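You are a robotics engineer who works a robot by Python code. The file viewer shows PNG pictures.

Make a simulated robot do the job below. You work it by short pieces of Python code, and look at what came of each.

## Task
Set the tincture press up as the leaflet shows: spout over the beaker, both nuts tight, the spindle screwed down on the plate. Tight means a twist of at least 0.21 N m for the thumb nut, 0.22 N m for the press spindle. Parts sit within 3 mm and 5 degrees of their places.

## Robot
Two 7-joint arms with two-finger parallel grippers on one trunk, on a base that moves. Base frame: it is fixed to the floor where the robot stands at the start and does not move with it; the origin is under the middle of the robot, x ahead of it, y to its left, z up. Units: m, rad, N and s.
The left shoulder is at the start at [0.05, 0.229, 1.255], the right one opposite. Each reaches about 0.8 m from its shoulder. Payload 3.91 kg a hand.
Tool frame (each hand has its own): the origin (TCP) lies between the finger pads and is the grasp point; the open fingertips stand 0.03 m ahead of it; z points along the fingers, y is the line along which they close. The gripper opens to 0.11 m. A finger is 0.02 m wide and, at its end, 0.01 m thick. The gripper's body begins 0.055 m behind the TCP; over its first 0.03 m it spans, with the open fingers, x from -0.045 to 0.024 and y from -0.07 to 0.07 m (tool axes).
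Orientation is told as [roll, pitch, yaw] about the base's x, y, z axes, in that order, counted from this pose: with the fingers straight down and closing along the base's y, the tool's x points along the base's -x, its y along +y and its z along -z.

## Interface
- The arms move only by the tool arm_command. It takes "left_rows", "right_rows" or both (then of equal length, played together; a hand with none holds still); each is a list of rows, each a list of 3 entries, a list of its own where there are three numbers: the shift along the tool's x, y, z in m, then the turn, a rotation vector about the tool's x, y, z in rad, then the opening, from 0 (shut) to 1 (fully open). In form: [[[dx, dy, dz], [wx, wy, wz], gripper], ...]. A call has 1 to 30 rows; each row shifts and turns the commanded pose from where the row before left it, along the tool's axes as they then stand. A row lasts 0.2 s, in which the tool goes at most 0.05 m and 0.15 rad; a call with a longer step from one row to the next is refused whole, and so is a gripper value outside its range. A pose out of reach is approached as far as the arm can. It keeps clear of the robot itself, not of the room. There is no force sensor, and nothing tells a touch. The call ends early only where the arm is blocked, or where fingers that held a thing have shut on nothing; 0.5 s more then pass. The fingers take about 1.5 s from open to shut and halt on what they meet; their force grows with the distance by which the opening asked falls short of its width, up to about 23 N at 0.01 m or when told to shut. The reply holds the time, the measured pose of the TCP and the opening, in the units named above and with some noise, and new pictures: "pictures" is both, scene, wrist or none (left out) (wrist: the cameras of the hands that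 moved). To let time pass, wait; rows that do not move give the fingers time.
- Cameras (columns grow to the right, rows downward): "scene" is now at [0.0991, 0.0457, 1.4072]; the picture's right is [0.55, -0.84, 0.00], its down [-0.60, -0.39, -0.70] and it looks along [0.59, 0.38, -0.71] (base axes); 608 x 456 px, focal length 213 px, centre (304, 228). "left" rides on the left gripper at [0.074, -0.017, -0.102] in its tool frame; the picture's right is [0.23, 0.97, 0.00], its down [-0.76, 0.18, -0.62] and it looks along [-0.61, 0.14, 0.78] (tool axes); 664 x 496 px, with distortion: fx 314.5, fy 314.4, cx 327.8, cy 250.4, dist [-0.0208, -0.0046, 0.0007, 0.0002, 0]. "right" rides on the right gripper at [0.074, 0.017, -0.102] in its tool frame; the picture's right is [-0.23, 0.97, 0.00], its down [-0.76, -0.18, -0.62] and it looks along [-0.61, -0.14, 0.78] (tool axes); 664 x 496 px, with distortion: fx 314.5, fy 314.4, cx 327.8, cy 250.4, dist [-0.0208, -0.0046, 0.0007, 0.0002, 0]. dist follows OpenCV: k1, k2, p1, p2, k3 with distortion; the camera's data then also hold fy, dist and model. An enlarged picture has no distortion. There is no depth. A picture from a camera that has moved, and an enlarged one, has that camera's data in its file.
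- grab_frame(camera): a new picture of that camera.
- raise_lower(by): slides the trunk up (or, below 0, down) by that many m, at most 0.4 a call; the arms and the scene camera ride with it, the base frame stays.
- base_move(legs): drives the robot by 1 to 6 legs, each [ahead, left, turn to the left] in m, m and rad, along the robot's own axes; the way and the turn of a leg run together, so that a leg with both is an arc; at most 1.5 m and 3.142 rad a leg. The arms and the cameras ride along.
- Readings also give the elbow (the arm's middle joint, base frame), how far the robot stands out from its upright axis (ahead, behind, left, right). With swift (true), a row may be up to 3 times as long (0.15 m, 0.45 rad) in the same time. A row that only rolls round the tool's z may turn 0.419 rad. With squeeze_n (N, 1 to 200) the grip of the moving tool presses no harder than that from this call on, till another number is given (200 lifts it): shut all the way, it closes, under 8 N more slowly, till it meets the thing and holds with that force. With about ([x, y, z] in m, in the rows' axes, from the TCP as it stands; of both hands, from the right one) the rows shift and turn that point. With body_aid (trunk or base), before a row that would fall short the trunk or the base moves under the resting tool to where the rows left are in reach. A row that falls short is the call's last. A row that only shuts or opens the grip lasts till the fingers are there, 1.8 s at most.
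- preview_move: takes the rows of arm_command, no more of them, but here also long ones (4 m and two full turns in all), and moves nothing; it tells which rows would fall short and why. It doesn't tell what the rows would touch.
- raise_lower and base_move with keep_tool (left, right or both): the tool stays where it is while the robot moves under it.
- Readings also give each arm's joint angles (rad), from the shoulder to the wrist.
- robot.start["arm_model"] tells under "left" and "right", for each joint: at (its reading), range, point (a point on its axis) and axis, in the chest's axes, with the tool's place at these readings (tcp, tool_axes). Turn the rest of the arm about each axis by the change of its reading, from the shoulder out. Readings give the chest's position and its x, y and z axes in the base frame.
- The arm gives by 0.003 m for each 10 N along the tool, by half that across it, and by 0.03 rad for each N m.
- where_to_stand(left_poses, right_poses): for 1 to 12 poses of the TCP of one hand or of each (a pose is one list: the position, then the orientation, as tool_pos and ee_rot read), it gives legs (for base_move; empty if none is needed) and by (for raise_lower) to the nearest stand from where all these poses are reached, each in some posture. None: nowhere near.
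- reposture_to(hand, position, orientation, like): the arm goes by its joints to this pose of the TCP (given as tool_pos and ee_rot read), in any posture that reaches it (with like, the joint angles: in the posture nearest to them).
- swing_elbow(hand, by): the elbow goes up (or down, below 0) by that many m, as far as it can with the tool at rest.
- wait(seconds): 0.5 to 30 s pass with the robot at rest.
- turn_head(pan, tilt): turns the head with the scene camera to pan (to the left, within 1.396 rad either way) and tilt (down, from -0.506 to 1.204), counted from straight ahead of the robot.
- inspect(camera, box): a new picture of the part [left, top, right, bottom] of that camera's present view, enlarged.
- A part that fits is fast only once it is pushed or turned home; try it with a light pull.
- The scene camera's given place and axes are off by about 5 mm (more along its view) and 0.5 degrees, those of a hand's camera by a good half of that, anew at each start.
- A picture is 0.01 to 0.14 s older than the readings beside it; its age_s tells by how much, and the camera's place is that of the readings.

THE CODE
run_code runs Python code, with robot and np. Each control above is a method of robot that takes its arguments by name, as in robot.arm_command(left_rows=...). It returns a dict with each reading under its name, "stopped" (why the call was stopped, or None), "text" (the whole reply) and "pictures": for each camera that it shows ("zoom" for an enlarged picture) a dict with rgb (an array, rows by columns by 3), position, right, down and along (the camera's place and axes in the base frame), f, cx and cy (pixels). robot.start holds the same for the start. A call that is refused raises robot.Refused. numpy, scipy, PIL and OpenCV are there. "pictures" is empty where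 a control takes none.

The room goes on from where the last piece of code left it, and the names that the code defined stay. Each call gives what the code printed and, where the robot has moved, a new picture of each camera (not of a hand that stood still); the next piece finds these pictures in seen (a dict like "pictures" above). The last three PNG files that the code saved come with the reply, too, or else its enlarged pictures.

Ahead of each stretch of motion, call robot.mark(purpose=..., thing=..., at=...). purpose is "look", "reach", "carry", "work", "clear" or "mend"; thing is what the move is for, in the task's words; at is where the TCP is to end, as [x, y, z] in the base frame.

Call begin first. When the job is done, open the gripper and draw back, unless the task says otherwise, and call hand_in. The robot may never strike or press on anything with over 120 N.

Request:
begin()

```text
The code runs in /workdir/runs/start0.
t: 0.0
left_tool_pos: [0.3116, 0.3249, 1.145]
left_ee_rot: [0.001, 0.0, 0.001]
left_gripper_width: 0.1101
left_joint angles: [-0.272, 1.813, 0.48, 2.281, -1.265, 1.566, -2.34]
left_elbow: [0.0875, 0.5263, 1.3304]
right_tool_pos: [0.345, 0.0699, 1.187]
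right_ee_rot: [0.001, 0.0, 0.0]
right_gripper_width: 0.1099
right_joint angles: [1.742, 0.047, -1.347, 1.677, -1.372, 1.778, -1.471]
right_elbow: [0.3546, -0.2234, 1.3128]
trunk travel left (down, up): [-0.475, 0.028]
robot x, y, heading: [0.0013, 0.0047, 0.0]
stands out: [0.412, 0.295, 0.597, 0.295]
chest position: [0.0007, -0.0007, 1.2553]
chest axes: [[1.0, 0.0, 0.0], [0.0, 1.0, 0.0], [0.0, 0.0, 1.0]]
head pan, tilt: [0.579, 0.796]
at 0 s; pictures: scene, right, left
```

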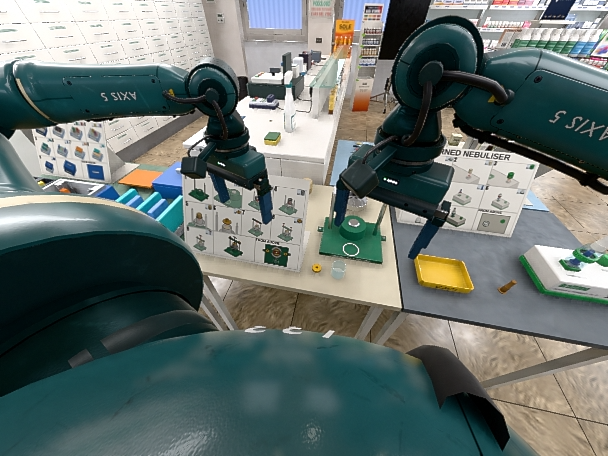

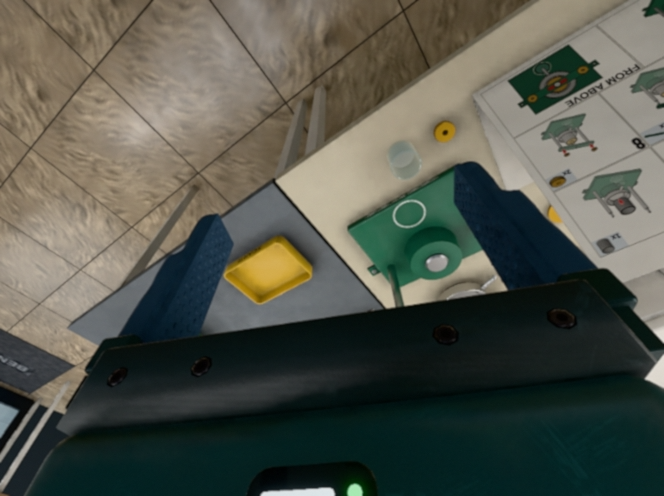

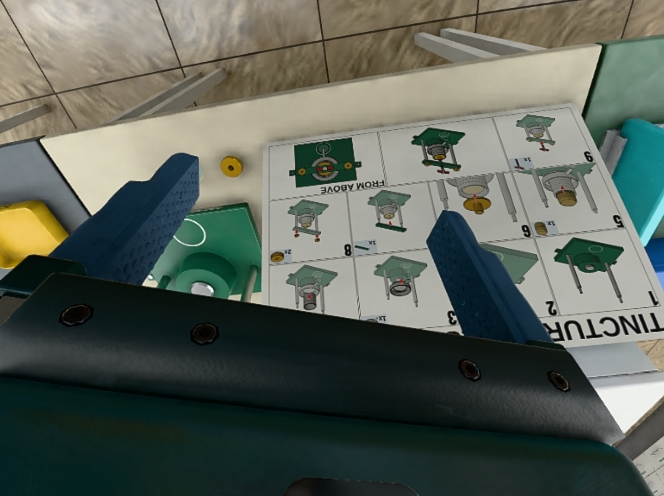

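```python
from PIL import Image
import cv2
def sv(p,name):
    Image.fromarray(np.asarray(p['rgb']).astype(np.uint8)).save(name)
print(robot.start.keys())
print(robot.start['arm_model'])
r=robot.inspect(camera='scene',box=[175,165,325,280]); sv(r['pictures']['zoom'],'a.png')
print({k:v for k,v in r['pictures']['zoom'].items() if k!='rgb'}, r['pictures']['zoom']['rgb'].shape)
r=robot.inspect(camera='left',box=[260,90,664,350]); sv(r['pictures']['zoom'],'b.png')
Image.open('b.png').rotate(180).save('b.png')
r=robot.inspect(camera='scene',box=[290,170,420,300]); sv(r['pictures']['zoom'],'c.png')
```

```text
dict_keys(['stopped', 'text', 't', 'left_tool_pos', 'left_ee_rot', 'left_gripper_width', 'left_joint angles', 'left_elbow', 'right_tool_pos', 'right_ee_rot', 'right_gripper_width', 'right_joint angles', 'right_elbow', 'trunk travel left (down, up)', 'robot x, y, heading', 'stands out', 'chest position', 'chest axes', 'head pan, tilt', 'pictures', 'arm_model'])
{'left': {'at': [-0.2721, 1.81375, 0.47979, 2.28115, -1.26449, 1.56591, -2.34084], 'range': [[-1.15192, 2.96706], [-0.40143, 2.56563], [-2.56563, 2.56563], [0.03491, 2.51327], [-2.86234, 2.86234], [-2.00713, 2.00713], [-3.00197, 3.00197]], 'point': [[0.05, 0.1646, 0.0], [0.05, 0.229, 0.0], [0.056, 0.3193, 0.0215], [0.0895, 0.5277, 0.0757], [0.1701, 0.4721, 0.0813], [0.3123, 0.3258, 0.0803], [0.3123, 0.3258, 0.0253]], 'axis': [[0.0, -1.0, 0.0], [0.9632, 0.0, -0.2688], [-0.0647, -0.9706, -0.2317], [0.2132, 0.2134, -0.9534], [-0.6969, 0.7171, 0.0047], [0.7171, 0.6969, 0.0001], [-0.0003, 0.0001, 1.0]], 'slides': [False, False, False, False, False, False, False], 'tcp': [0.3124, 0.3258, -0.1097], 'tool_axes': [[-1.0, -0.0012, -0.0003], [-0.0012, 1.0, -0.0001], [0.0003, -0.0001, -1.0]]}, 'right': {'at': [1.74219, 0.04765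, -1.34705, 1.67796, -1.37148, 1.77919, -1.47061], 'range': [[-1.15192, 2.96706], [-0.40143, 2.56563], [-2.56563, 2.56563], [0.03491, 2.51327], [-2.86234, 2.86234], [-2.00713, 2.00713], [-3.00197, 3.00197]], 'point': [[0.05, -0.1646, 0.0], [0.05, -0.229, 0.0], [0.1415, -0.2334, 0.0158], [0.3553, -0.2243, 0.0574], [0.3655, -0.1297, 0.0811], [0.3456, 0.0689, 0.1233], [0.3456, 0.0689, 0.0683]], 'axis': [[0.0, -1.0, 0.0], [0.1706, 0.0, -0.9853], [0.9842, -0.0476, 0.1704], [-0.1768, -0.2216, 0.959], [-0.0974, 0.9735, 0.207], [-0.995, -0.0995, 0.0], [0.0, 0.0001, -1.0]], 'slides': [False, False, False, False, False, False, False], 'tcp': [0.3456, 0.0689, -0.0667], 'tool_axes': [[-1.0, 0.0004, 0.0], [0.0004, 1.0, 0.0001], [0.0, 0.0001, -1.0]]}}
{'position': array([0.0991, 0.0457, 1.4072]), 'right': array([ 0.548 , -0.8365,  0.    ]), 'down': array([-0.5971, -0.3912, -0.7003]), 'along': array([ 0.5858,  0.3838, -0.7139]), 'f': 845.3, 'cx': 518.1, 'cy': 249.8, 'age_s': 0.042} (456, 608, 3)
at 0 s; pictures: a.png, b.png, c.png
```

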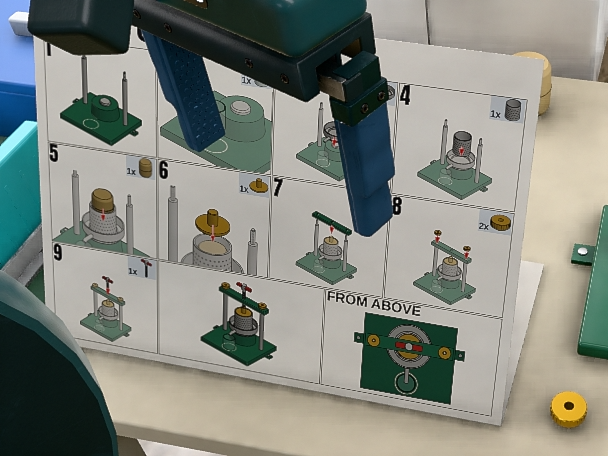

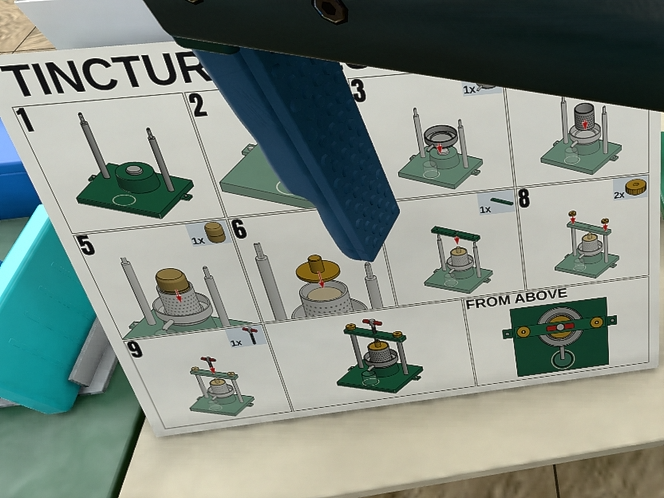

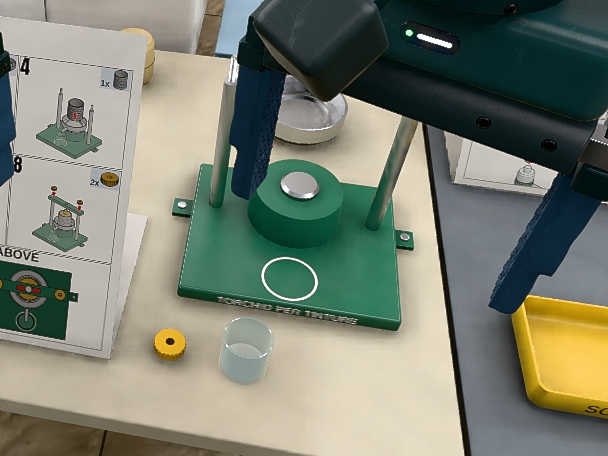

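```python
def zoom(cam,box,name,rot=0):
    r=robot.inspect(camera=cam,box=box); p=r['pictures']['zoom']
    im=Image.fromarray(np.asarray(p['rgb']).astype(np.uint8))
    if rot: im=im.rotate(rot)
    im.save(name); return p
zoom('scene',[180,170,250,225],'a.png')
zoom('scene',[245,180,315,235],'b.png')
zoom('scene',[210,222,300,275],'c.png')
```

```text
at 0 s; pictures: a.png, b.png, c.png
```

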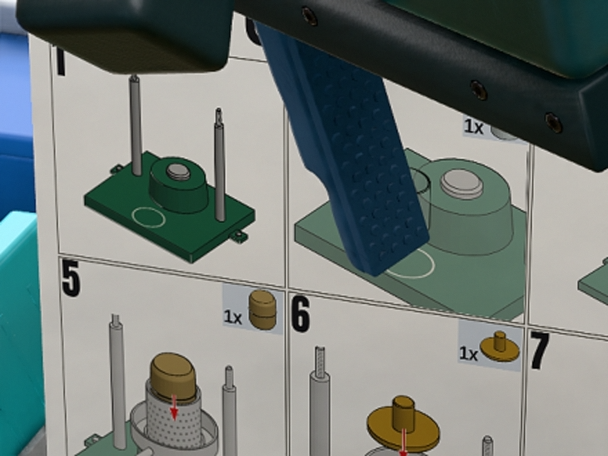

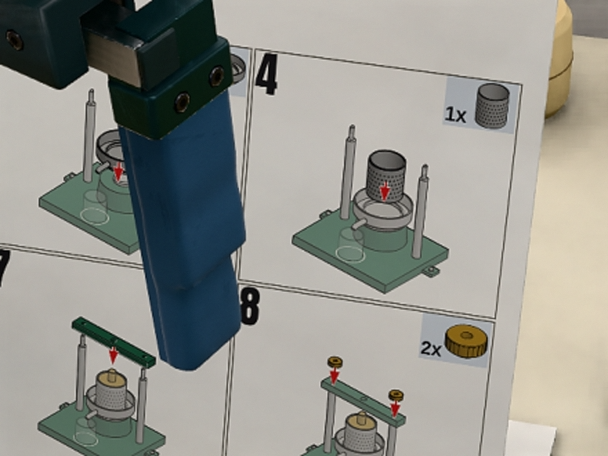

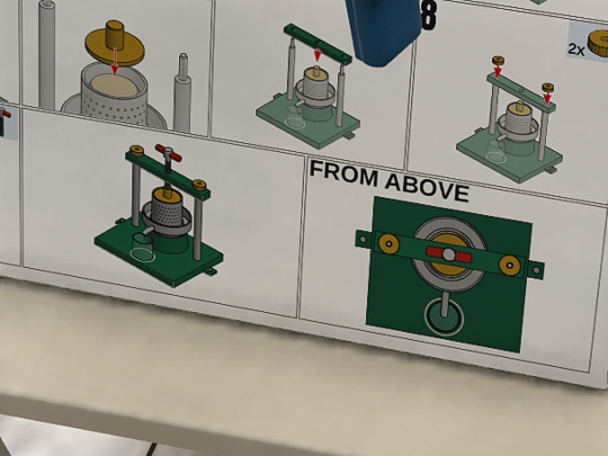

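```python
zoom('left',[270,125,390,215],'a.png',180)
zoom('left',[380,105,500,195],'b.png',180)
zoom('left',[480,95,600,185],'c.png',180)
```

```text
at 0 s; pictures: a.png, b.png, c.png
```

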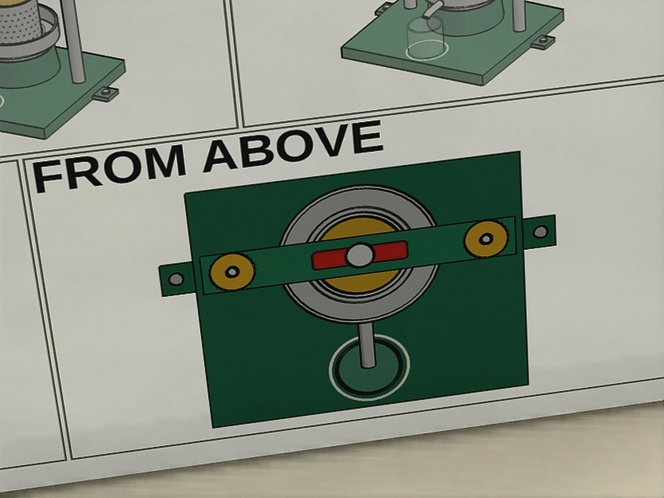

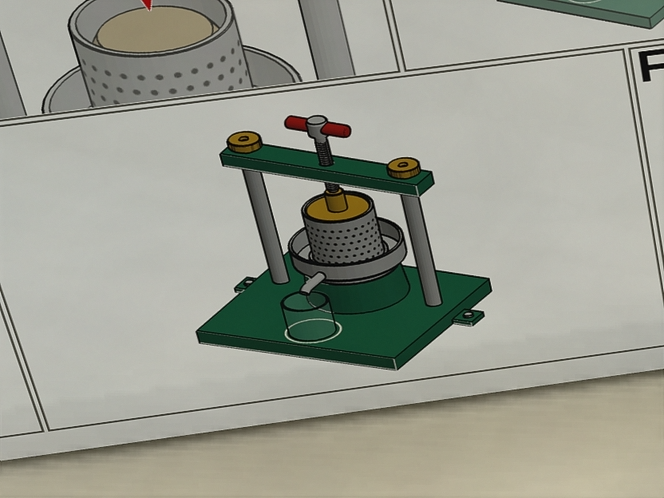

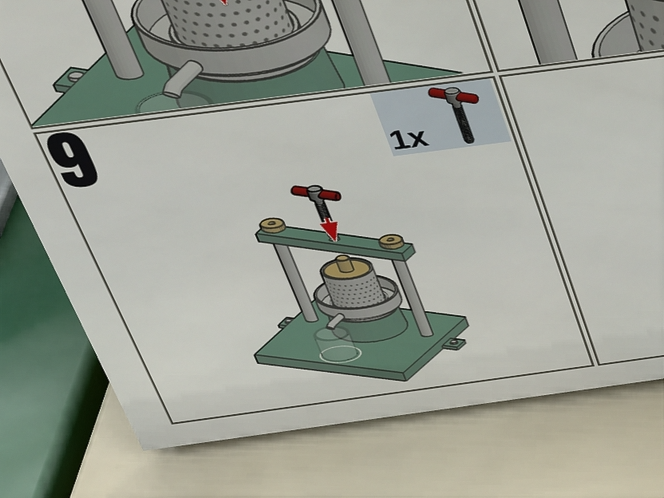

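```python
zoom('left',[265,180,435,280],'a.png',180)
zoom('left',[420,155,620,260],'b.png',180)
zoom('left',[265,240,465,340],'c.png',180)
```

```text
at 0 s; pictures: a.png, b.png, c.png
```

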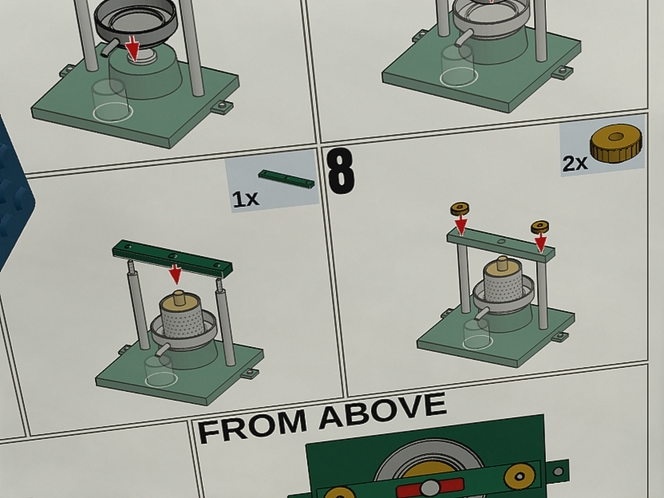

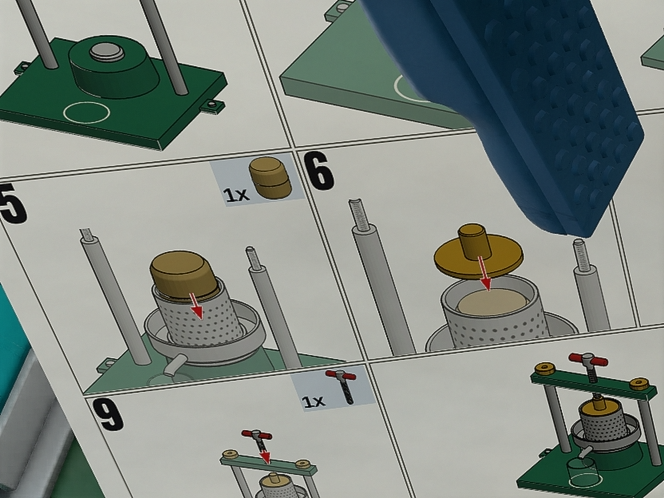

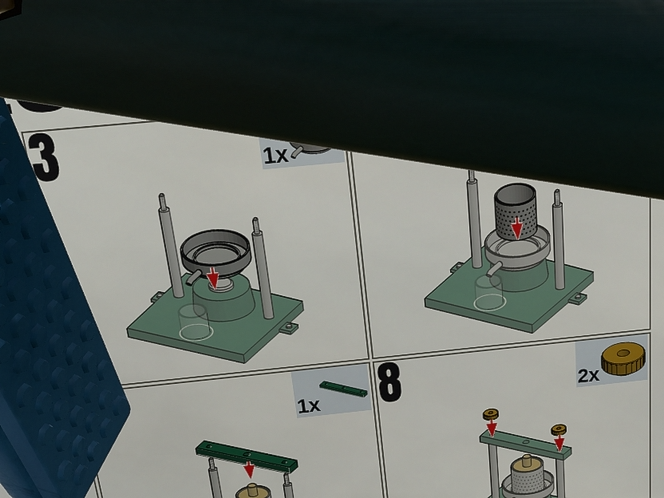

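```python
zoom('scene',[290,130,430,235],'a.png')
zoom('right',[330,100,630,325],'b.png',180)
zoom('scene',[160,120,400,300],'c.png')
```

```text
at 0 s; pictures: a.png, b.png, c.png
```

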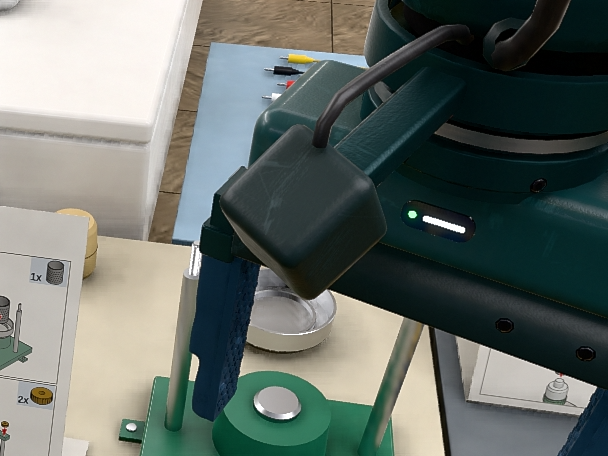

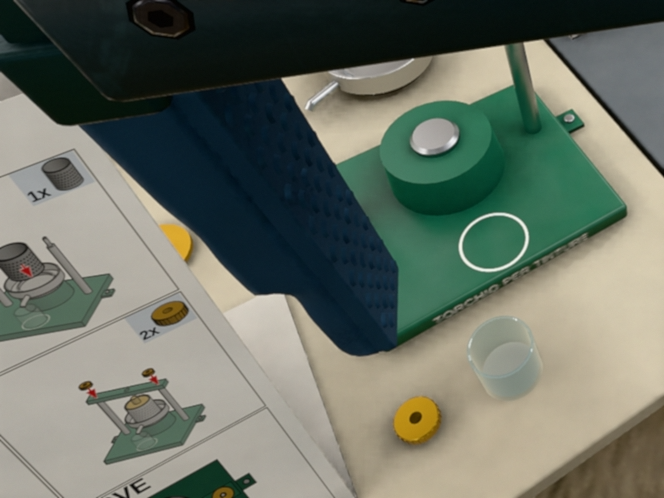

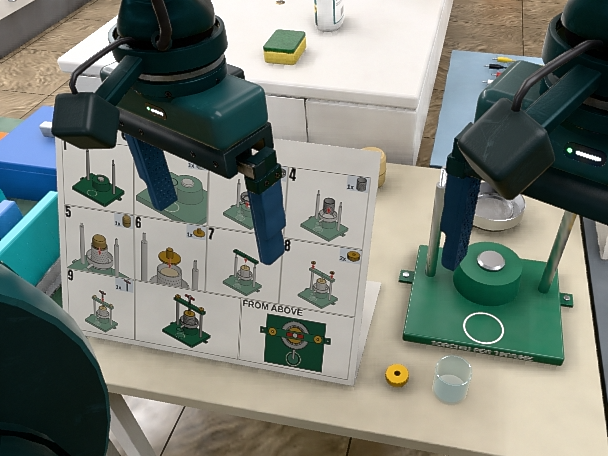

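```python
from scipy.spatial.transform import Rotation as Rot
np.set_printoptions(precision=4,suppress=True)
def ray(p,u,v):
    if 'dist' in p and p['dist'] is not None:
        K=np.array([[p['f'],0,p['cx']],[0,p.get('fy',p['f']),p['cy']],[0,0,1]])
        x,y=cv2.undistortPoints(np.array([[[u,v]]],float),K,np.array(p['dist'],float))[0,0]
    else:
        x=(u-p['cx'])/p['f'];y=(v-p['cy'])/p['f']
    d=np.array(p['along'])+x*np.array(p['right'])+y*np.array(p['down'])
    return np.array(p['position'],float),d/np.linalg.norm(d)
def onz(p,u,v,z):
    o,d=ray(p,u,v); return o+d*(z-o[2])/d[2]
def tri(obs):
    A=np.zeros((3,3));b=np.zeros(3);R=[]
    for p,u,v in obs:
        o,d=ray(p,u,v);M=np.eye(3)-np.outer(d,d);A+=M;b+=M@o;R.append((o,M))
    x=np.linalg.solve(A,b)
    return x,np.array([np.linalg.norm(M@(x-o)) for o,M in R])
def proj(p,X):
    X=np.atleast_2d(X)-np.array(p['position'])
    z=X@np.array(p['along']);x=X@np.array(p['right'])/z;y=X@np.array(p['down'])/z
    if 'dist' in p and p['dist'] is not None:
        k1,k2,p1,p2,k3=p['dist'];r2=x*x+y*y;c=1+k1*r2+k2*r2*r2+k3*r2**3
        x,y=x*c+2*p1*x*y+p2*(r2+2*x*x),y*c+p1*(r2+2*y*y)+2*p2*x*y
    return np.stack([p['cx']+p['f']*x,p['cy']+p.get('fy',p['f'])*y],1)
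S0=zoom('scene',[300,205,400,285],'a.png')
R0=zoom('right',[330,105,530,305],'b.png')
L0=zoom('left',[130,140,330,310],'c.png')
print({k:v for k,v in robot.start['pictures']['left'].items() if k!='rgb'})
```

```text
{'position': array([0.2389, 0.3091, 1.2485]), 'right': array([-0.2289,  0.9735,  0.0003]), 'down': array([0.7602, 0.1786, 0.6246]), 'along': array([ 0.6079,  0.1431, -0.7809]), 'f': 314.5, 'cx': 327.8, 'cy': 250.4, 'fy': 314.4, 'dist': array([-0.0208, -0.0046,  0.0007,  0.0002,  0.    ]), 'model': 'radial', 'age_s': 0.025}
at 0 s; pictures: a.png, b.png, c.png
```

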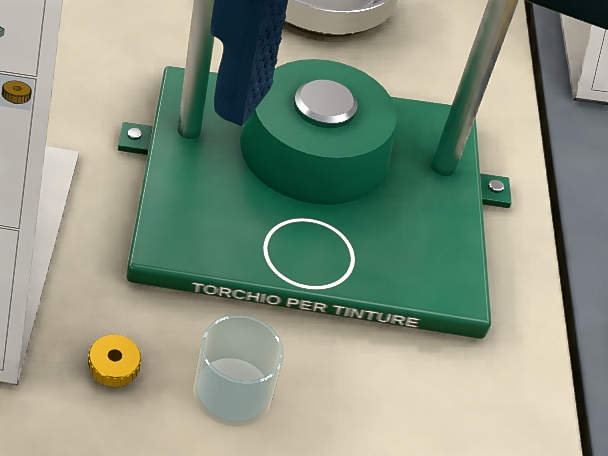

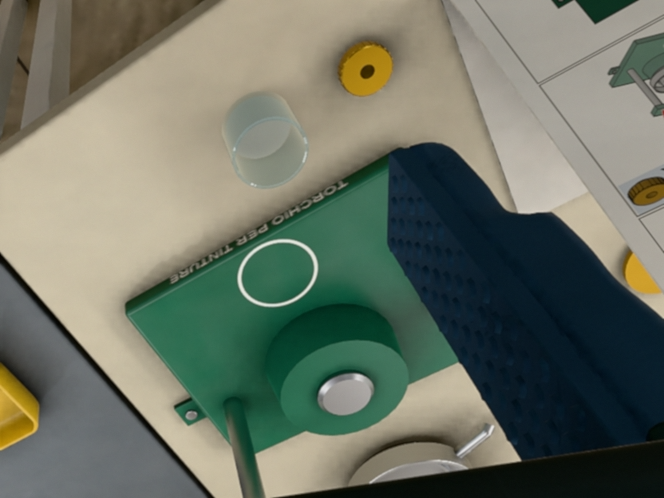

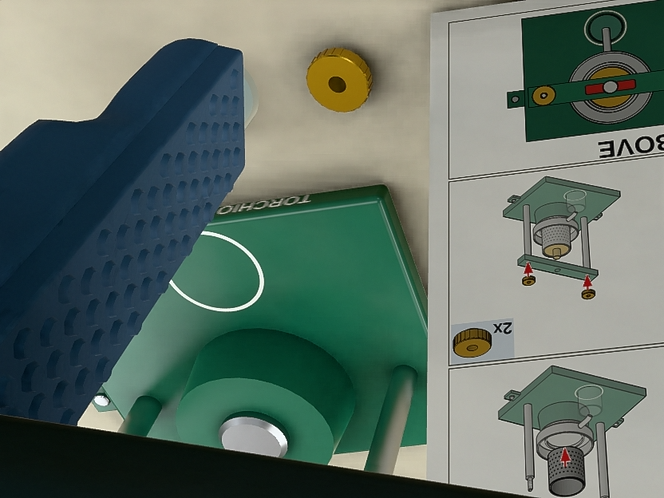

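```python
print('nut',tri([(S0,115,355.5),(R0,367.5,71.5),(L0,337,84.5)]))
print('ring',tri([(S0,309,253.5),(R0,278,272.5),(L0,214,271)]))
print('boss',tri([(S0,326,99.5),(R0,346,396),(L0,251,439)]))
print('bolt R',tri([(S0,496.5,185),(R0,191.5,415.5),(L0,101,401)]))
print('corner FR',tri([(S0,488,323),(R0,126,313)]))
print('corner FL',tri([(S0,129,266),(L0,385,197)]))
print('beaker top',tri([(S0,241,350),(R0,270,152)]))
```

```text
nut (array([0.4508, 0.2196, 0.8306]), array([0.006 , 0.0052, 0.0013]))
ring (array([0.5743, 0.1582, 0.8362]), array([0.006 , 0.0055, 0.0006]))
boss (array([0.6548, 0.1907, 0.8826]), array([0.0065, 0.0065, 0.0006]))
bolt R (array([0.6968, 0.0826, 0.8316]), array([0.0068, 0.0064, 0.0011]))
corner FR (array([0.576 , 0.0512, 0.8462]), array([0.0063, 0.0063]))
corner FL (array([0.502 , 0.2471, 0.8388]), array([0.0013, 0.0013]))
beaker top (array([0.4911, 0.1618, 0.8294]), array([0.0052, 0.0052]))
at 0 s; pictures: none, as the robot has not moved
```

```python
def topview(p,z,x0,x1,y0,y1,res=0.001,grid=0.1,name='t.png'):
    xs=np.arange(x1,x0,-res);ys=np.arange(y1,y0,-res)
    X,Y=np.meshgrid(xs,ys,indexing='ij')
    P=np.stack([X.ravel(),Y.ravel(),np.full(X.size,z)],1)
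    uv=proj(p,P).astype(np.float32)
    im=cv2.remap(np.asarray(p['rgb']).astype(np.uint8),uv[:,0].reshape(X.shape),uv[:,1].reshape(X.shape),cv2.INTER_CUBIC)
    if grid:
        for x in np.arange(np.ceil(x0/grid)*grid,x1,grid):
            r=int(round((x1-x)/res));cv2.line(im,(0,r),(im.shape[1],r),(255,0,0),1);cv2.putText(im,'%.2f'%x,(0,r-2),0,0.4,(255,255,0))
        for y in np.arange(np.ceil(y0/grid)*grid,y1,grid):
            c=int(round((y1-y)/res));cv2.line(im,(c,0),(c,im.shape[0]),(255,0,0),1);cv2.putText(im,'%.2f'%y,(c+2,10),0,0.4,(255,255,0))
    Image.fromarray(im).save(name);return im
Sf=robot.grab_frame(camera='scene')['pictures']['scene']
Lf=robot.start['pictures']['left'];Rf=robot.start['pictures']['right']
topview(Sf,0.82,0.1,1.1,-0.3,0.9,res=0.0015,name='a.png')
topview(Lf,0.82,0.1,1.1,-0.3,0.9,res=0.0015,name='b.png')
topview(Rf,0.82,0.1,1.1,-0.3,0.9,res=0.0015,name='c.png')
print(tri([(Sf,299,272),(Lf,262,141),(Rf,473,94)]))
print(tri([(Sf,189,251),(Lf,575,102)]))
print(tri([(Sf,311,178),(Rf,603,270)]))
```

```text
(array([0.4059, 0.2584, 0.8268]), array([0.0061, 0.0027, 0.0063]))
(array([0.263 , 0.6316, 0.8277]), array([0.0037, 0.0037]))
(array([0.5356, 0.3062, 1.0741]), array([0.0098, 0.0098]))
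at 0 s; pictures: a.png, b.png, c.png
```

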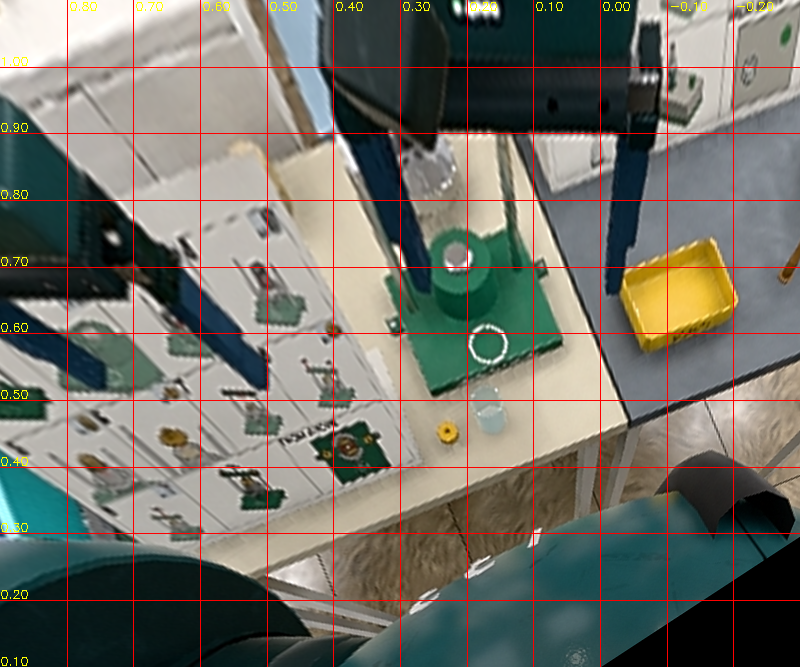

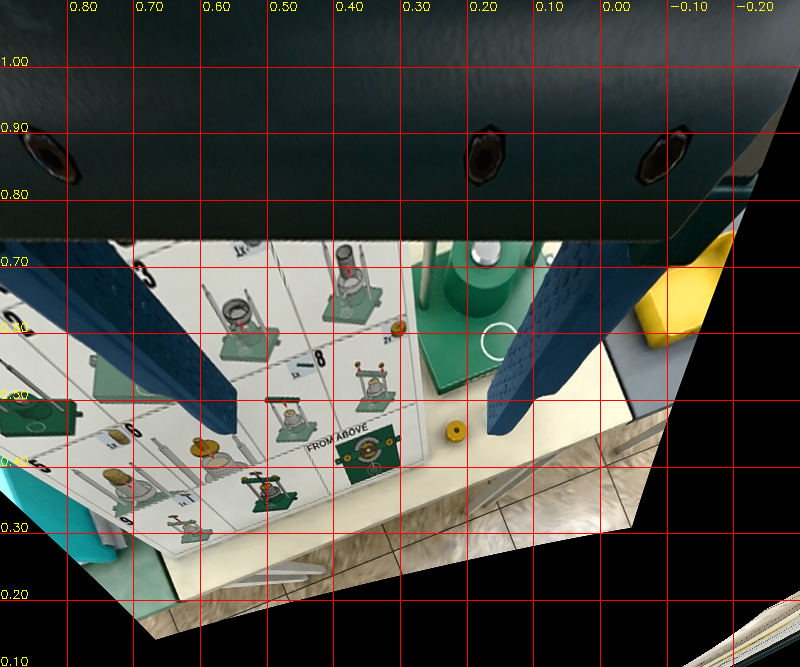

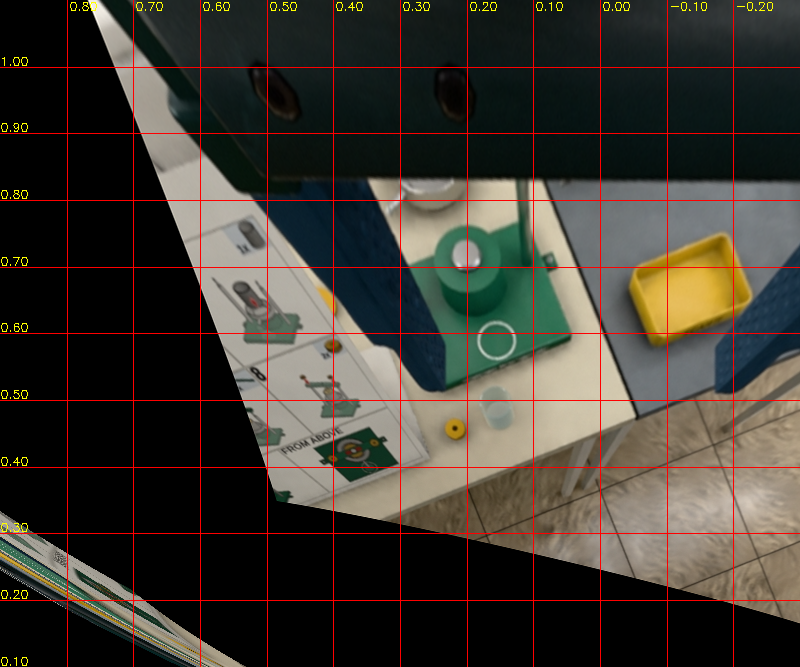

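```python
AM=robot.start['arm_model']
def fk(hand,q,chest=None,axes=None,full=False):
    m=AM[hand];R=np.eye(3);t=np.zeros(3);pts=[];axs=[]
    for i in range(7):
        p=np.array(m['point'][i]);a=np.array(m['axis'][i]);a=a/np.linalg.norm(a)
        pts.append(R@p+t);axs.append(R@a)
        Ri=Rot.from_rotvec(a*(q[i]-m['at'][i])).as_matrix()
        t=R@(p-Ri@p)+t;R=R@Ri
    P=R@np.array(m['tcp'])+t;T=R@np.array(m['tool_axes']).T
    pts=np.array(pts);axs=np.array(axs)
    if chest is not None:
        C=np.array(axes).T;P=C@P+chest;T=C@T;pts=pts@C.T+chest;axs=axs@C.T
    return (P,T,pts,axs) if full else (P,T)
for h in ['left','right']:
    for e in [0.035,0.1,0.2,0.3,0.5,0.8]:
        q=np.array(AM[h]['at']);q[3]=e
        P,T,pts,_=fk(h,q,full=True);print(h,e,np.linalg.norm(pts[5]-pts[1]))
R0m=np.diag([-1.,1,-1])
def rpy2R(r): return Rot.from_euler('xyz',r).as_matrix()@R0m
def R2rpy(R): return Rot.from_matrix(R@R0m).as_euler('xyz')
ya=0.375
for poses in ([[0.655,0.19,1.08,0,0,ya],[0.49,0.16,0.86,0,0,ya],[0.82,0.25,0.86,0,0,ya]],[[0.82,0.5,0.86,0,0,ya]]):
    print(robot.where_to_stand(right_poses=poses)['text'])
    print(robot.where_to_stand(left_poses=poses)['text'])
```

```text
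left 0.035 0.6106698822430847
left 0.1 0.6112987371023054
left 0.2 0.6110058266845486
left 0.3 0.6091861262668152
left 0.5 0.6009883712572163
left 0.8 0.5774778718870242
right 0.035 0.6106560714470929
right 0.1 0.6112837261537841
right 0.2 0.6109890045171434
right 0.3 0.6091675395126698
right 0.5 0.600966412956487
right 0.8 0.5774513142449121
legs: [[0.15, 0.225, 0.0], [0.0, 0.0, 0.524]]
by: -0.1
legs: [[0.15, 0.075, 0.0], [0.0, 0.0, -0.524]]
by: -0.1
legs: [[0.15, 0.15, 0.0], [0.0, 0.0, 1.571]]
by: -0.2
legs: [[0.15, 0.225, 0.0], [0.0, 0.0, -1.047]]
by: -0.2
at 0 s; pictures: scene
```

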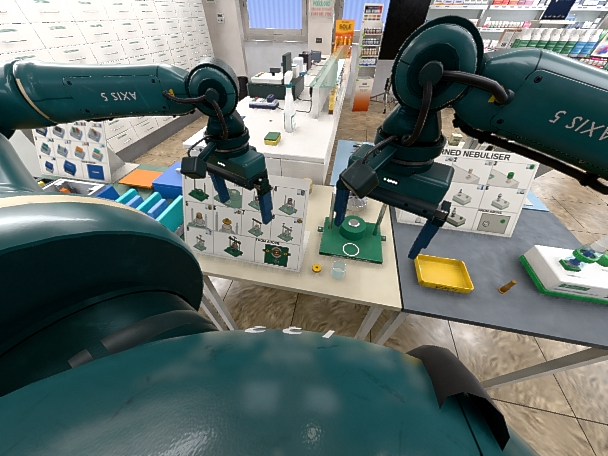

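```python
YA=0.375
U=np.array([np.cos(YA),np.sin(YA),0]);V=np.array([-np.sin(YA),np.cos(YA),0]);Z=np.array([0,0,1.])
def uv(p): return np.array([p[0]*U[0]+p[1]*U[1],p[0]*V[0]+p[1]*V[1]]+list(p[2:3]))
def xy(u,v,z): return u*U+v*V+z*Z
for (u,v) in [(0.86,-0.07),(0.95,0.16),(1.0,0.15),(1.05,0.15),(1.1,0.15),(0.95,0.4),(0.8,0.4),(1.0,-0.1)]:
    P=list(xy(u,v,0.86))+[0,0,YA]
    for h in ['left','right']:
        r=robot.where_to_stand(**{h+'_poses':[P]})
        l=r.get('legs')
        print(u,v,h,l,r.get('by'),uv(l[0][:2]) if l else None)
zoom('scene',[170,230,450,400],'a.png')
Lz=zoom('left',[464,280,664,440],'b.png')
Sz=zoom('scene',[165,140,335,268],'c.png')
```

```text
0.86 -0.07 left [[0.15, 0.075, 0.0], [0.0, 0.0, -1.047]] -0.1 [0.167  0.0148]
0.86 -0.07 right [[0.15, 0.15, 0.0], [0.0, 0.0, 1.047]] -0.2 [0.1945 0.0846]
0.95 0.16 left [[0.15, 0.225, 0.0], [0.0, 0.0, -1.047]] -0.2 [0.222  0.1544]
0.95 0.16 right [[0.15, 0.15, 0.0], [0.0, 0.0, 1.571]] -0.2 [0.1945 0.0846]
1.0 0.15 left [[0.15, 0.225, 0.0], [0.0, 0.0, -1.047]] -0.2 [0.222  0.1544]
1.0 0.15 right None None None
1.05 0.15 left None None None
1.05 0.15 right None None None
1.1 0.15 left None None None
1.1 0.15 right None None None
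0.95 0.4 left [[0.15, 0.225, 0.0], [0.0, 0.0, -0.262]] -0.2 [0.222  0.1544]
0.95 0.4 right [[0.075, 0.3, 0.0], [0.0, 0.0, 1.571]] -0.2 [0.1797 0.2517]
0.8 0.4 left [[0.15, 0.225, 0.0]] -0.1 [0.222  0.1544]
0.8 0.4 right [[0.075, 0.225, 0.0], [0.0, 0.0, 1.571]] -0.2 [0.1522 0.1819]
1.0 -0.1 left None None None
1.0 -0.1 right None None None
at 0 s; pictures: scene, a.png, b.png, c.png
```

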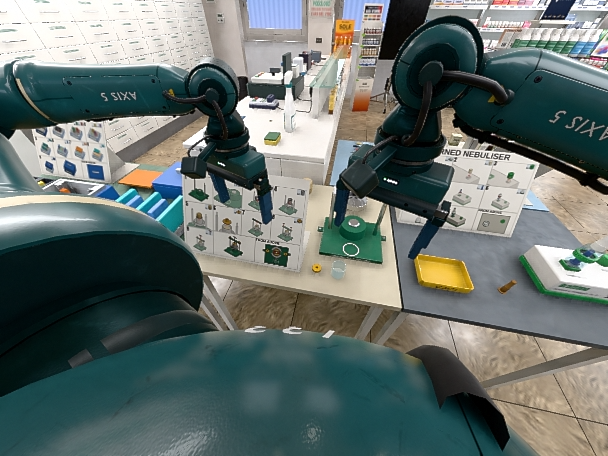

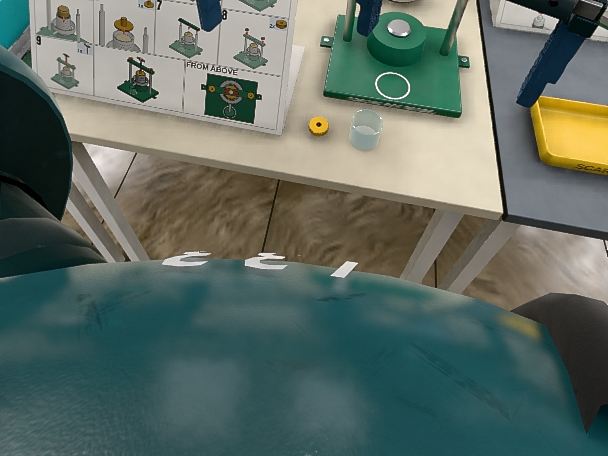

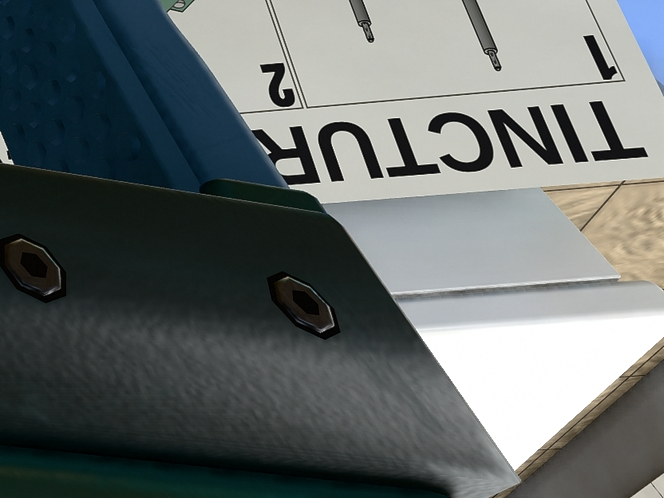

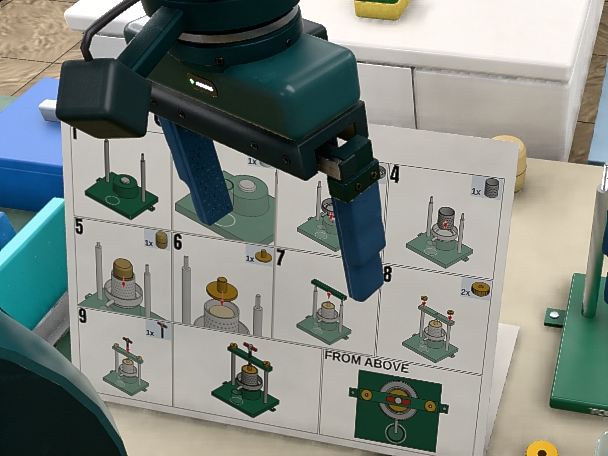

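```python
a=tri([(Lz,370,40),(Sz,141,160)]);print(uv(a[0]),a[1])
b=tri([(L0,448,182),(Sz,495,273)]);print(uv(b[0]),b[1])
b=tri([(L0,448,182),(Sz,481,375)]);print(uv(b[0]),b[1])
b=tri([(L0,449,369),(Sz,495,273)]);print(uv(b[0]),b[1])
b=tri([(L0,432,12),(S0,17,384)]);print(uv(b[0]),b[1])
print(uv([0.263,0.6316,0.8277]),uv([0.5356,0.3062,1.0741]))
for z in [1.04,1.06,1.08,1.1,1.12]:
    print(z,uv(onz(Sz,517,142,z)),uv(onz(Lz,325,203,z)),uv(onz(Lz,660,179,z)),uv(onz(Rf,603,270,z)))
```

```text
[0.6225 0.4444 1.0085] [0.0033 0.0033]
[0.485  0.1091 1.0211] [0.0318 0.0318]
[0.5139 0.1025 0.9112] [0.0023 0.0023]
[0.5582 0.1013 0.985 ] [0.0012 0.0012]
[0.4703 0.0943 0.8302] [0.0015 0.0015]
[0.4761 0.4914 0.8277] [0.6105 0.0887 1.0741]
1.04 [0.6699 0.1046 1.04  ] [0.6813 0.4272 1.04  ] [0.6831 0.5459 1.04  ] [0.643  0.0981 1.04  ]
1.06 [0.6394 0.0992 1.06  ] [0.6482 0.4054 1.06  ] [0.6498 0.5128 1.06  ] [0.6144 0.0887 1.06  ]
1.08 [0.6088 0.0938 1.08  ] [0.615  0.3836 1.08  ] [0.6165 0.4796 1.08  ] [0.5858 0.0792 1.08  ]
1.1 [0.5783 0.0885 1.1   ] [0.5818 0.3618 1.1   ] [0.5831 0.4464 1.1   ] [0.5573 0.0698 1.1   ]
1.12 [0.5477 0.0831 1.12  ] [0.5486 0.34   1.12  ] [0.5498 0.4133 1.12  ] [0.5287 0.0604 1.12  ]
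at 0 s; pictures: none, as the robot has not moved
```

```python
for i in range(4):
    r=robot.grab_frame(camera='left');p=r['pictures']['left']
    print(list(r.keys()) if i==0 else '',p['position'],p['along'],p['right'],r.get('left_tool_pos'))
print(r['text'])
r=robot.preview_move(left_rows=[[[-0.2,0.1,-0.05],[0,0,-0.3],1]]);print(r)
```

```text
['stopped', 'text', 'taken', 'pictures'] [0.2389 0.3091 1.2485] [ 0.6079  0.1431 -0.7809] [-0.2289  0.9735  0.0003] None
 [0.2389 0.3091 1.2485] [ 0.6079  0.1431 -0.7809] [-0.2289  0.9735  0.0003] None
 [0.2389 0.3091 1.2485] [ 0.6079  0.1431 -0.7809] [-0.2289  0.9735  0.0003] None
 [0.2389 0.3091 1.2485] [ 0.6079  0.1431 -0.7809] [-0.2289  0.9735  0.0003] None
taken
{'stopped': None, 'text': 'every row is in reach', 'every row is in reach': '', 'pictures': {}}
at 0 s; pictures: scene
```

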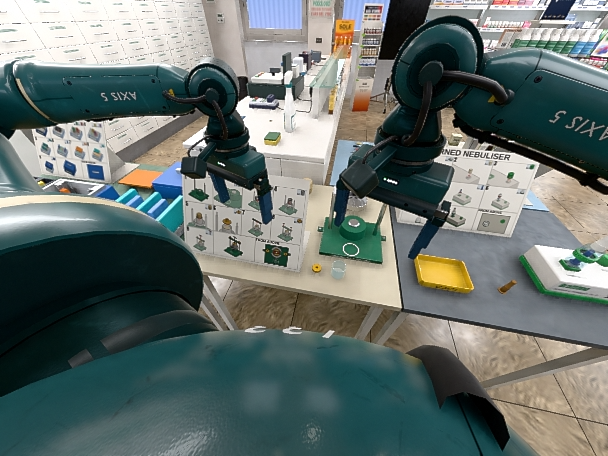

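```python
from scipy.spatial.transform import Slerp
last=dict(robot.start)
cmd={h:[np.array(last[h+'_tool_pos'],float),rpy2R([0,0,0]),1.0] for h in ['left','right']}
LOG=[]
def upd(r):
    global last
    last={**last,**r};LOG.append({k:v for k,v in r.items() if k!='pictures'})
    return r
def sync(h):
    cmd[h][0]=np.array(last[h+'_tool_pos'],float);cmd[h][1]=rpy2R(last[h+'_ee_rot'])
def path(h,wps,vmax=0.04,wmax=0.13,blend=0.03,start=None,endv=None):
    """wps: list of (P,R,g); returns list of poses with rounded corners and eased speed"""
    s=start or cmd[h]
    W=[(np.array(s[0]),s[1],s[2])]
    for P,R,g in wps:
        W.append((W[-1][0] if P is None else np.array(P,float),W[-1][1] if R is None else R,W[-1][2] if g is None else g))
    def lerp(a,b,t): return (a[0]+(b[0]-a[0])*t, a[1]@Rot.from_rotvec(Rot.from_matrix(a[1].T@b[1]).as_rotvec()*t).as_matrix(), a[2]+(b[2]-a[2])*t)
    def dist(a,b): return max(np.linalg.norm(b[0]-a[0])/vmax,Rot.from_matrix(a[1].T@b[1]).magnitude()/wmax)
    D=[W[0]];bl=blend if hasattr(blend,'__len__') else [blend]*len(W)
    cur=W[0]
    for i in range(1,len(W)):
        if i<len(W)-1 and bl[i-1]>0:
            l0=np.linalg.norm(W[i][0]-W[i-1][0])+1e-9;l1=np.linalg.norm(W[i+1][0]-W[i][0])+1e-9
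            a=lerp(W[i],W[i-1],min(0.5,bl[i-1]/l0));b=lerp(W[i],W[i+1],min(0.5,bl[i-1]/l1))
            D+=[lerp(cur,a,t) for t in np.linspace(0,1,21)[1:]]
            D+=[lerp(lerp(a,W[i],t),lerp(W[i],b,t),t) for t in np.linspace(0,1,13)[1:]]
            cur=b
        else:
            D+=[lerp(cur,W[i],t) for t in np.linspace(0,1,21)[1:]];cur=W[i]
    S=np.r_[0,np.cumsum([dist(D[i],D[i+1])+1e-9 for i in range(len(D)-1)])]
    n=1
    while True:
        w=np.minimum(1,np.minimum((np.arange(n)+1)/2.5,(n-np.arange(n))/(endv or 3.5)))
        if w.sum()>=S[-1]: break
        n+=1
    ss=np.cumsum(w)/w.sum()*S[-1];out=[]
    for x in ss:
        i=min(np.searchsorted(S,x)-1,len(D)-2);out.append(lerp(D[i],D[i+1],min(1,(x-S[i])/(S[i+1]-S[i]))))
    out[-1]=W[-1]
    return out
def torows(h,poses,start=None):
    P,R,_=start or cmd[h];rows=[]
    for p,r,g in poses:
        rows.append([list(map(float,R.T@(p-P))),list(map(float,Rot.from_matrix(R.T@r).as_rotvec())),float(np.clip(g,0,1))]);P,R=p,r
    return rows
def show(h):
    P=np.array(last[h+'_tool_pos']);R=rpy2R(last[h+'_ee_rot'])
    print(h,'t',last['t'],'uvz',uv(P),'err mm(uvz)',(uv(P)-uv(cmd[h][0]))*1000,'rpy',np.array(last[h+'_ee_rot']),'rerr',Rot.from_matrix(R@cmd[h][1].T).as_rotvec(),'w',last[h+'_gripper_width'],'\n   q',np.array(last[h+'_joint angles']),'elbow',uv(last[h+'_elbow']),'stopped',last['stopped'])
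def play(h,poses,pictures='none',**kw):
    r=None
    for i in range(0,len(poses),30):
        ch=poses[i:i+30];a={h+'_rows':torows(h,ch)}
        if pictures!='none' and i+30>=len(poses): a['pictures']=pictures
        r=upd(robot.arm_command(**a,**kw));cmd[h]=list(ch[-1])
        if r['stopped'] or 'short' in r['text']:
            print(r['text']);show(h);sync(h);return r
    show(h);return r
def go(h,wps,pictures='none',squeeze_n=None,**kw):
    ex={} if squeeze_n is None else {'squeeze_n':squeeze_n}
    return play(h,path(h,wps,**kw),pictures,**ex)
def prev(h,wps,**kw):
    ps=path(h,wps,**kw)
    if len(ps)>30: ps=[ps[int(i)] for i in np.linspace(0,len(ps)-1,30)]
    return robot.preview_move(**{h+'_rows':torows(h,ps)})['text']
def Ry(yaw,pitch=0,roll=0): return rpy2R([roll,pitch,yaw])
wp=[(xy(0.50,0.22,1.17),Ry(0.05),1),(xy(0.70,0.27,1.17),Ry(0.15),1)]
print(prev('left',wp))
```

```text
left hand would fall short: row 9, 10 (row 9: joint 1, 7 at its end (1 is at the shoulder); short by 0.016 m and 0.0 rad; another posture of the arm reaches the last pose; with body_aid the robot looks for a place from which the rows are in reach)
at 0 s; pictures: scene
```

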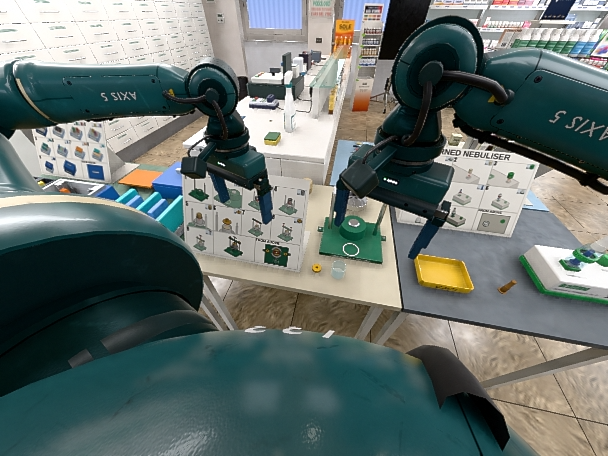

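```python
from scipy.optimize import least_squares
def chest_of(u,v,hd,z=1.2553): 
    return xy(u,v,z),Rot.from_euler('z',hd).as_matrix().T
def ik(h,P,R,q0,ch,pos_only_axis=False,wreg=0.003):
    lo,hi=np.array(AM[h]['range']).T
    def f(q):
        p,T=fk(h,q,*ch)
        e=(T[:,2]-R[:,2]) if pos_only_axis else Rot.from_matrix(T@R.T).as_rotvec()
        return np.r_[p-P,0.3*e,wreg*(q-q0)]
    s=least_squares(f,np.clip(q0,lo+0.03,hi-0.03),bounds=(lo+0.02,hi-0.02))
    return s.x,np.linalg.norm(s.fun[:6])
keys={'boss lo':(0.68,-0.063,0.9),'boss hi':(0.68,-0.063,1.2),'postR':(0.68,-0.15,1.05),'pan':(0.86,-0.07,0.86),'bag':(0.94,0.16,0.87),'plate':(0.74,0.16,0.86),'nut':(0.5,0.04,0.856),'beaker':(0.51,-0.03,0.87),'farleft':(0.9,0.42,0.86)}
ql=np.array(last['left_joint angles']);qr=np.array(last['right_joint angles'])
for hd in [0,-0.3,-0.6,-0.9]:
    print('heading',hd)
    ch=chest_of(0.21,0.09,hd)
    for k,p in keys.items():
        q,e=ik('left',xy(*p),Ry(0),ql,ch,True)
        q2,e2=ik('left',xy(*p),Ry(0),np.array([1.7,0.5,-1.3,1.3,-1.4,1.5,0]),ch,True)
        q3,e3=ik('right',xy(*p),Ry(0),qr,ch,True)
        print('  %-8s'%k,'A %.3f'%e,np.round(q[:6],2),'B %.3f'%e2,np.round(q2[:6],2),'R %.3f'%e3)
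```

```text
heading 0
  boss lo  A 0.171 [-1.13  2.55  0.75  1.96 -1.43  0.71] B 0.000 [ 1.3   0.22 -1.71  1.28 -1.77  1.31] R 0.000
  boss hi  A 0.092 [-1.13  2.55  1.41  1.74 -1.21  1.44] B 0.000 [ 1.79  0.24 -1.45  1.33 -1.4   1.78] R 0.000
  postR    A 0.181 [-1.13  2.55  1.1   1.88 -1.3   0.98] B 0.000 [ 1.55 -0.03 -1.59  1.02 -1.58  1.54] R 0.000
  pan      A 0.240 [-1.13  2.55  0.64  1.67 -1.23  0.62] B 0.043 [ 1.24 -0.15 -1.57  0.13 -1.68  1.18] R 0.094
  bag      A 0.151 [-1.13  2.55  0.34  1.39 -0.85  0.62] B 0.027 [ 1.25  0.23 -1.51  0.13 -1.61  1.21] R 0.220
  plate    A 0.068 [-1.13  2.55  0.34  1.79 -1.27  0.52] B 0.000 [ 1.2   0.82 -1.7   1.54 -1.83  1.17] R 0.085
  nut      A 0.141 [-1.13  2.55  0.56  2.35 -1.88  0.63] B 0.000 [ 1.18  0.44 -1.92  2.02 -2.14  1.29] R 0.000
  beaker   A 0.175 [-1.13  2.55  0.7   2.3  -1.73  0.67] B 0.000 [ 1.23  0.24 -1.87  1.81 -2.    1.3 ] R 0.000
  farleft  A 0.001 [ 1.01  0.65 -0.52  0.29 -2.34  1.33] B 0.001 [ 1.14  0.69 -1.44  0.23 -1.5   1.22] R 0.342
heading -0.3
  boss lo  A 0.073 [-1.13  2.55  0.55  1.88 -1.39  0.67] B 0.000 [ 1.28  0.67 -1.7   1.63 -1.82  1.28] R 0.012
  boss hi  A 0.000 [-0.84  2.55  0.99  1.68 -0.99  1.42] B 0.000 [ 1.77  0.69 -1.41  1.68 -1.38  1.83] R 0.008
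  postR    A 0.067 [-1.13  2.55  0.99  1.74 -1.26  1.1 ] B 0.000 [ 1.54  0.45 -1.57  1.45 -1.6   1.55] R 0.000
  pan      A 0.136 [-1.13  2.55  0.39  1.52 -0.99  0.59] B 0.000 [ 1.22  0.37 -1.58  0.58 -1.64  1.22] R 0.163
  bag      A 0.078 [-1.13  2.45  0.    1.3  -0.47  0.58] B 0.000 [ 1.16  0.84 -1.53  0.7  -1.54  1.2 ] R 0.301
  plate    A 0.000 [ 0.11  0.99 -0.37  1.8  -2.19  1.5 ] B 0.000 [ 1.15  1.27 -1.75  1.8  -1.85  1.04] R 0.162
  nut      A 0.091 [-1.13  2.55  0.39  2.39 -2.09  0.6 ] B 0.000 [ 1.12  0.75 -1.94  2.22 -2.27  1.28] R 0.000
  beaker   A 0.109 [-1.13  2.55  0.55  2.3  -1.84  0.64] B 0.000 [ 1.2   0.57 -1.87  2.05 -2.1   1.3 ] R 0.000
  farleft  A 0.000 [ 0.27  1.11 -0.19  0.8  -1.96  1.34] B 0.000 [ 0.97  1.31 -1.61  0.8  -1.21  1.03] R 0.420
heading -0.6
  boss lo  A 0.000 [-1.13  2.44  0.32  1.91 -1.48  0.58] B 0.000 [ 1.23  1.12 -1.71  1.91 -1.87  1.21] R 0.093
  boss hi  A 0.000 [-0.47  2.16  0.66  1.96 -1.05  1.47] B 0.000 [ 1.75  1.15 -1.34  1.96 -1.34  1.91] R 0.090
  postR    A 0.000 [-0.99  2.4   0.71  1.79 -1.21  1.09] B 0.000 [ 1.51  0.94 -1.54  1.79 -1.61  1.56] R 0.062
  pan      A 0.060 [-1.13  2.52  0.    1.45 -0.51  0.48] B 0.000 [ 1.16  0.97 -1.6   1.12 -1.62  1.13] R 0.243
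  bag      A 0.000 [ 0.16  1.14 -0.18  1.05 -1.94  1.37] B 0.000 [ 1.08  1.37 -1.68  1.04 -1.33  1.01] R 0.381
  plate    A 0.000 [-0.92  1.15  0.43  1.96 -2.04  1.2 ] B 0.000 [ 1.14  1.69 -1.93  1.96 -1.87  0.83] R 0.231
  nut      A 0.062 [-1.13  2.55  0.14  2.48 -2.49  0.57] B 0.000 [ 1.02  1.06 -1.99  2.39 -2.46  1.23] R 0.006
  beaker   A 0.058 [-1.13  2.55  0.34  2.36 -2.1   0.59] B 0.000 [ 1.13  0.91 -1.89  2.26 -2.23  1.27] R 0.000
  farleft  A 0.000 [-0.87  1.17  0.58  0.88 -1.56  1.15] B 0.000 [ 1.07  1.63 -2.25  0.88 -0.56  0.81] R 0.475
heading -0.9
  boss lo  A 0.000 [-0.66  1.45  0.12  2.11 -1.96  1.17] B 0.000 [ 1.19  1.58 -1.81  2.11 -1.91  1.05] R 0.169
  boss hi  A 0.000 [ 0.49  2.07 -0.28  2.16 -1.06  1.54] B 0.000 [ 1.65  1.64 -1.15  2.16 -1.28  1.99] R 0.169
  postR    A 0.000 [-0.57  1.86  0.38  2.05 -1.45  1.28] B 0.000 [ 1.48  1.44 -1.52  2.05 -1.6   1.54] R 0.149
  pan      A 0.000 [-0.08  1.2  -0.14  1.37 -1.91  1.29] B 0.000 [ 1.13  1.44 -1.76  1.37 -1.49  0.94] R 0.321
  bag      A 0.000 [-0.93  1.1   0.72  1.14 -1.72  1.22] B 0.000 [ 1.29  1.75 -2.17  1.14 -1.04  0.83] R 0.442
  plate    A 0.000 [-1.13  0.56  0.84  2.   -2.12  1.32] B 0.000 [ 1.19  2.09 -2.2   2.   -1.86  0.63] R 0.277
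  nut      A 0.005 [-0.68  1.09 -0.4   2.49 -2.72  1.34] B 0.005 [ 0.87  1.33 -2.09  2.49 -2.74  1.12] R 0.052
  beaker   A 0.033 [-1.13  2.55  0.04  2.47 -2.63  0.56] B 0.000 [ 1.02  1.25 -1.95  2.44 -2.43  1.18] R 0.040
  farleft  A 0.000 [-1.13  0.88  0.92  0.67 -1.51  1.17] B 0.000 [ 2.05  2.27 -2.17  0.67 -1.59  1.2 ] R 0.492
at 0 s; pictures: none, as the robot has not moved
```

```python
def chest_now(): return np.array(last['chest position']),np.array(last['chest axes'])
Pl=xy(0.68,0.17,1.19);Rl=Ry(1.45)
qg,e=ik('left',Pl,Rl,np.array([1.9,0.7,-1.2,0.8,-1.3,1.7,-1.7]),chest_now());print(qg,e)
for t in np.linspace(0,1,11):
    P,T,pts,_=fk('left',ql+(qg-ql)*t,*chest_now(),full=True);print(uv(P),T[:,2],uv(pts[3]))
print(uv(last['right_tool_pos']))
```

```text
[ 1.7706  0.7772 -1.4939  0.9262 -1.5867  1.8299 -1.5393] 2.1089864825788833e-05
[0.4105 0.1878 1.1456] [ 0.0009 -0.0004 -1.    ] [0.2769 0.4574 1.3308]
[0.4467 0.216  1.1481] [ 0.0428 -0.0789 -0.996 ] [0.2638 0.4707 1.3023]
[0.477  0.2391 1.1412] [ 0.0728 -0.1613 -0.9842] [0.261  0.4755 1.2705]
[0.5042 0.2519 1.127 ] [ 0.087  -0.2404 -0.9668] [0.2687 0.4718 1.2398]
[0.5301 0.2522 1.1099] [ 0.0829 -0.3067 -0.9482] [0.286  0.4599 1.2146]
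[0.5558 0.2407 1.0951] [ 0.0618 -0.3499 -0.9347] [0.3104 0.4409 1.1986]
[0.5815 0.2214 1.0873] [ 0.0297 -0.3606 -0.9323] [0.339  0.4163 1.1944]
[0.6072 0.1996 1.0902] [-0.0033 -0.3314 -0.9435] [0.3679 0.3878 1.2033]
[0.6329 0.1808 1.1065] [-0.025  -0.2593 -0.9655] [0.3932 0.3575 1.2256]
[0.6579 0.1699 1.1389] [-0.0252 -0.1463 -0.9889] [0.4114 0.3272 1.2598]
[0.68 0.17 1.19] [-0. -0. -1.] [0.4193 0.2987 1.3035]
[ 0.3466 -0.0613  1.187 ]
at 0 s; pictures: none, as the robot has not moved
```

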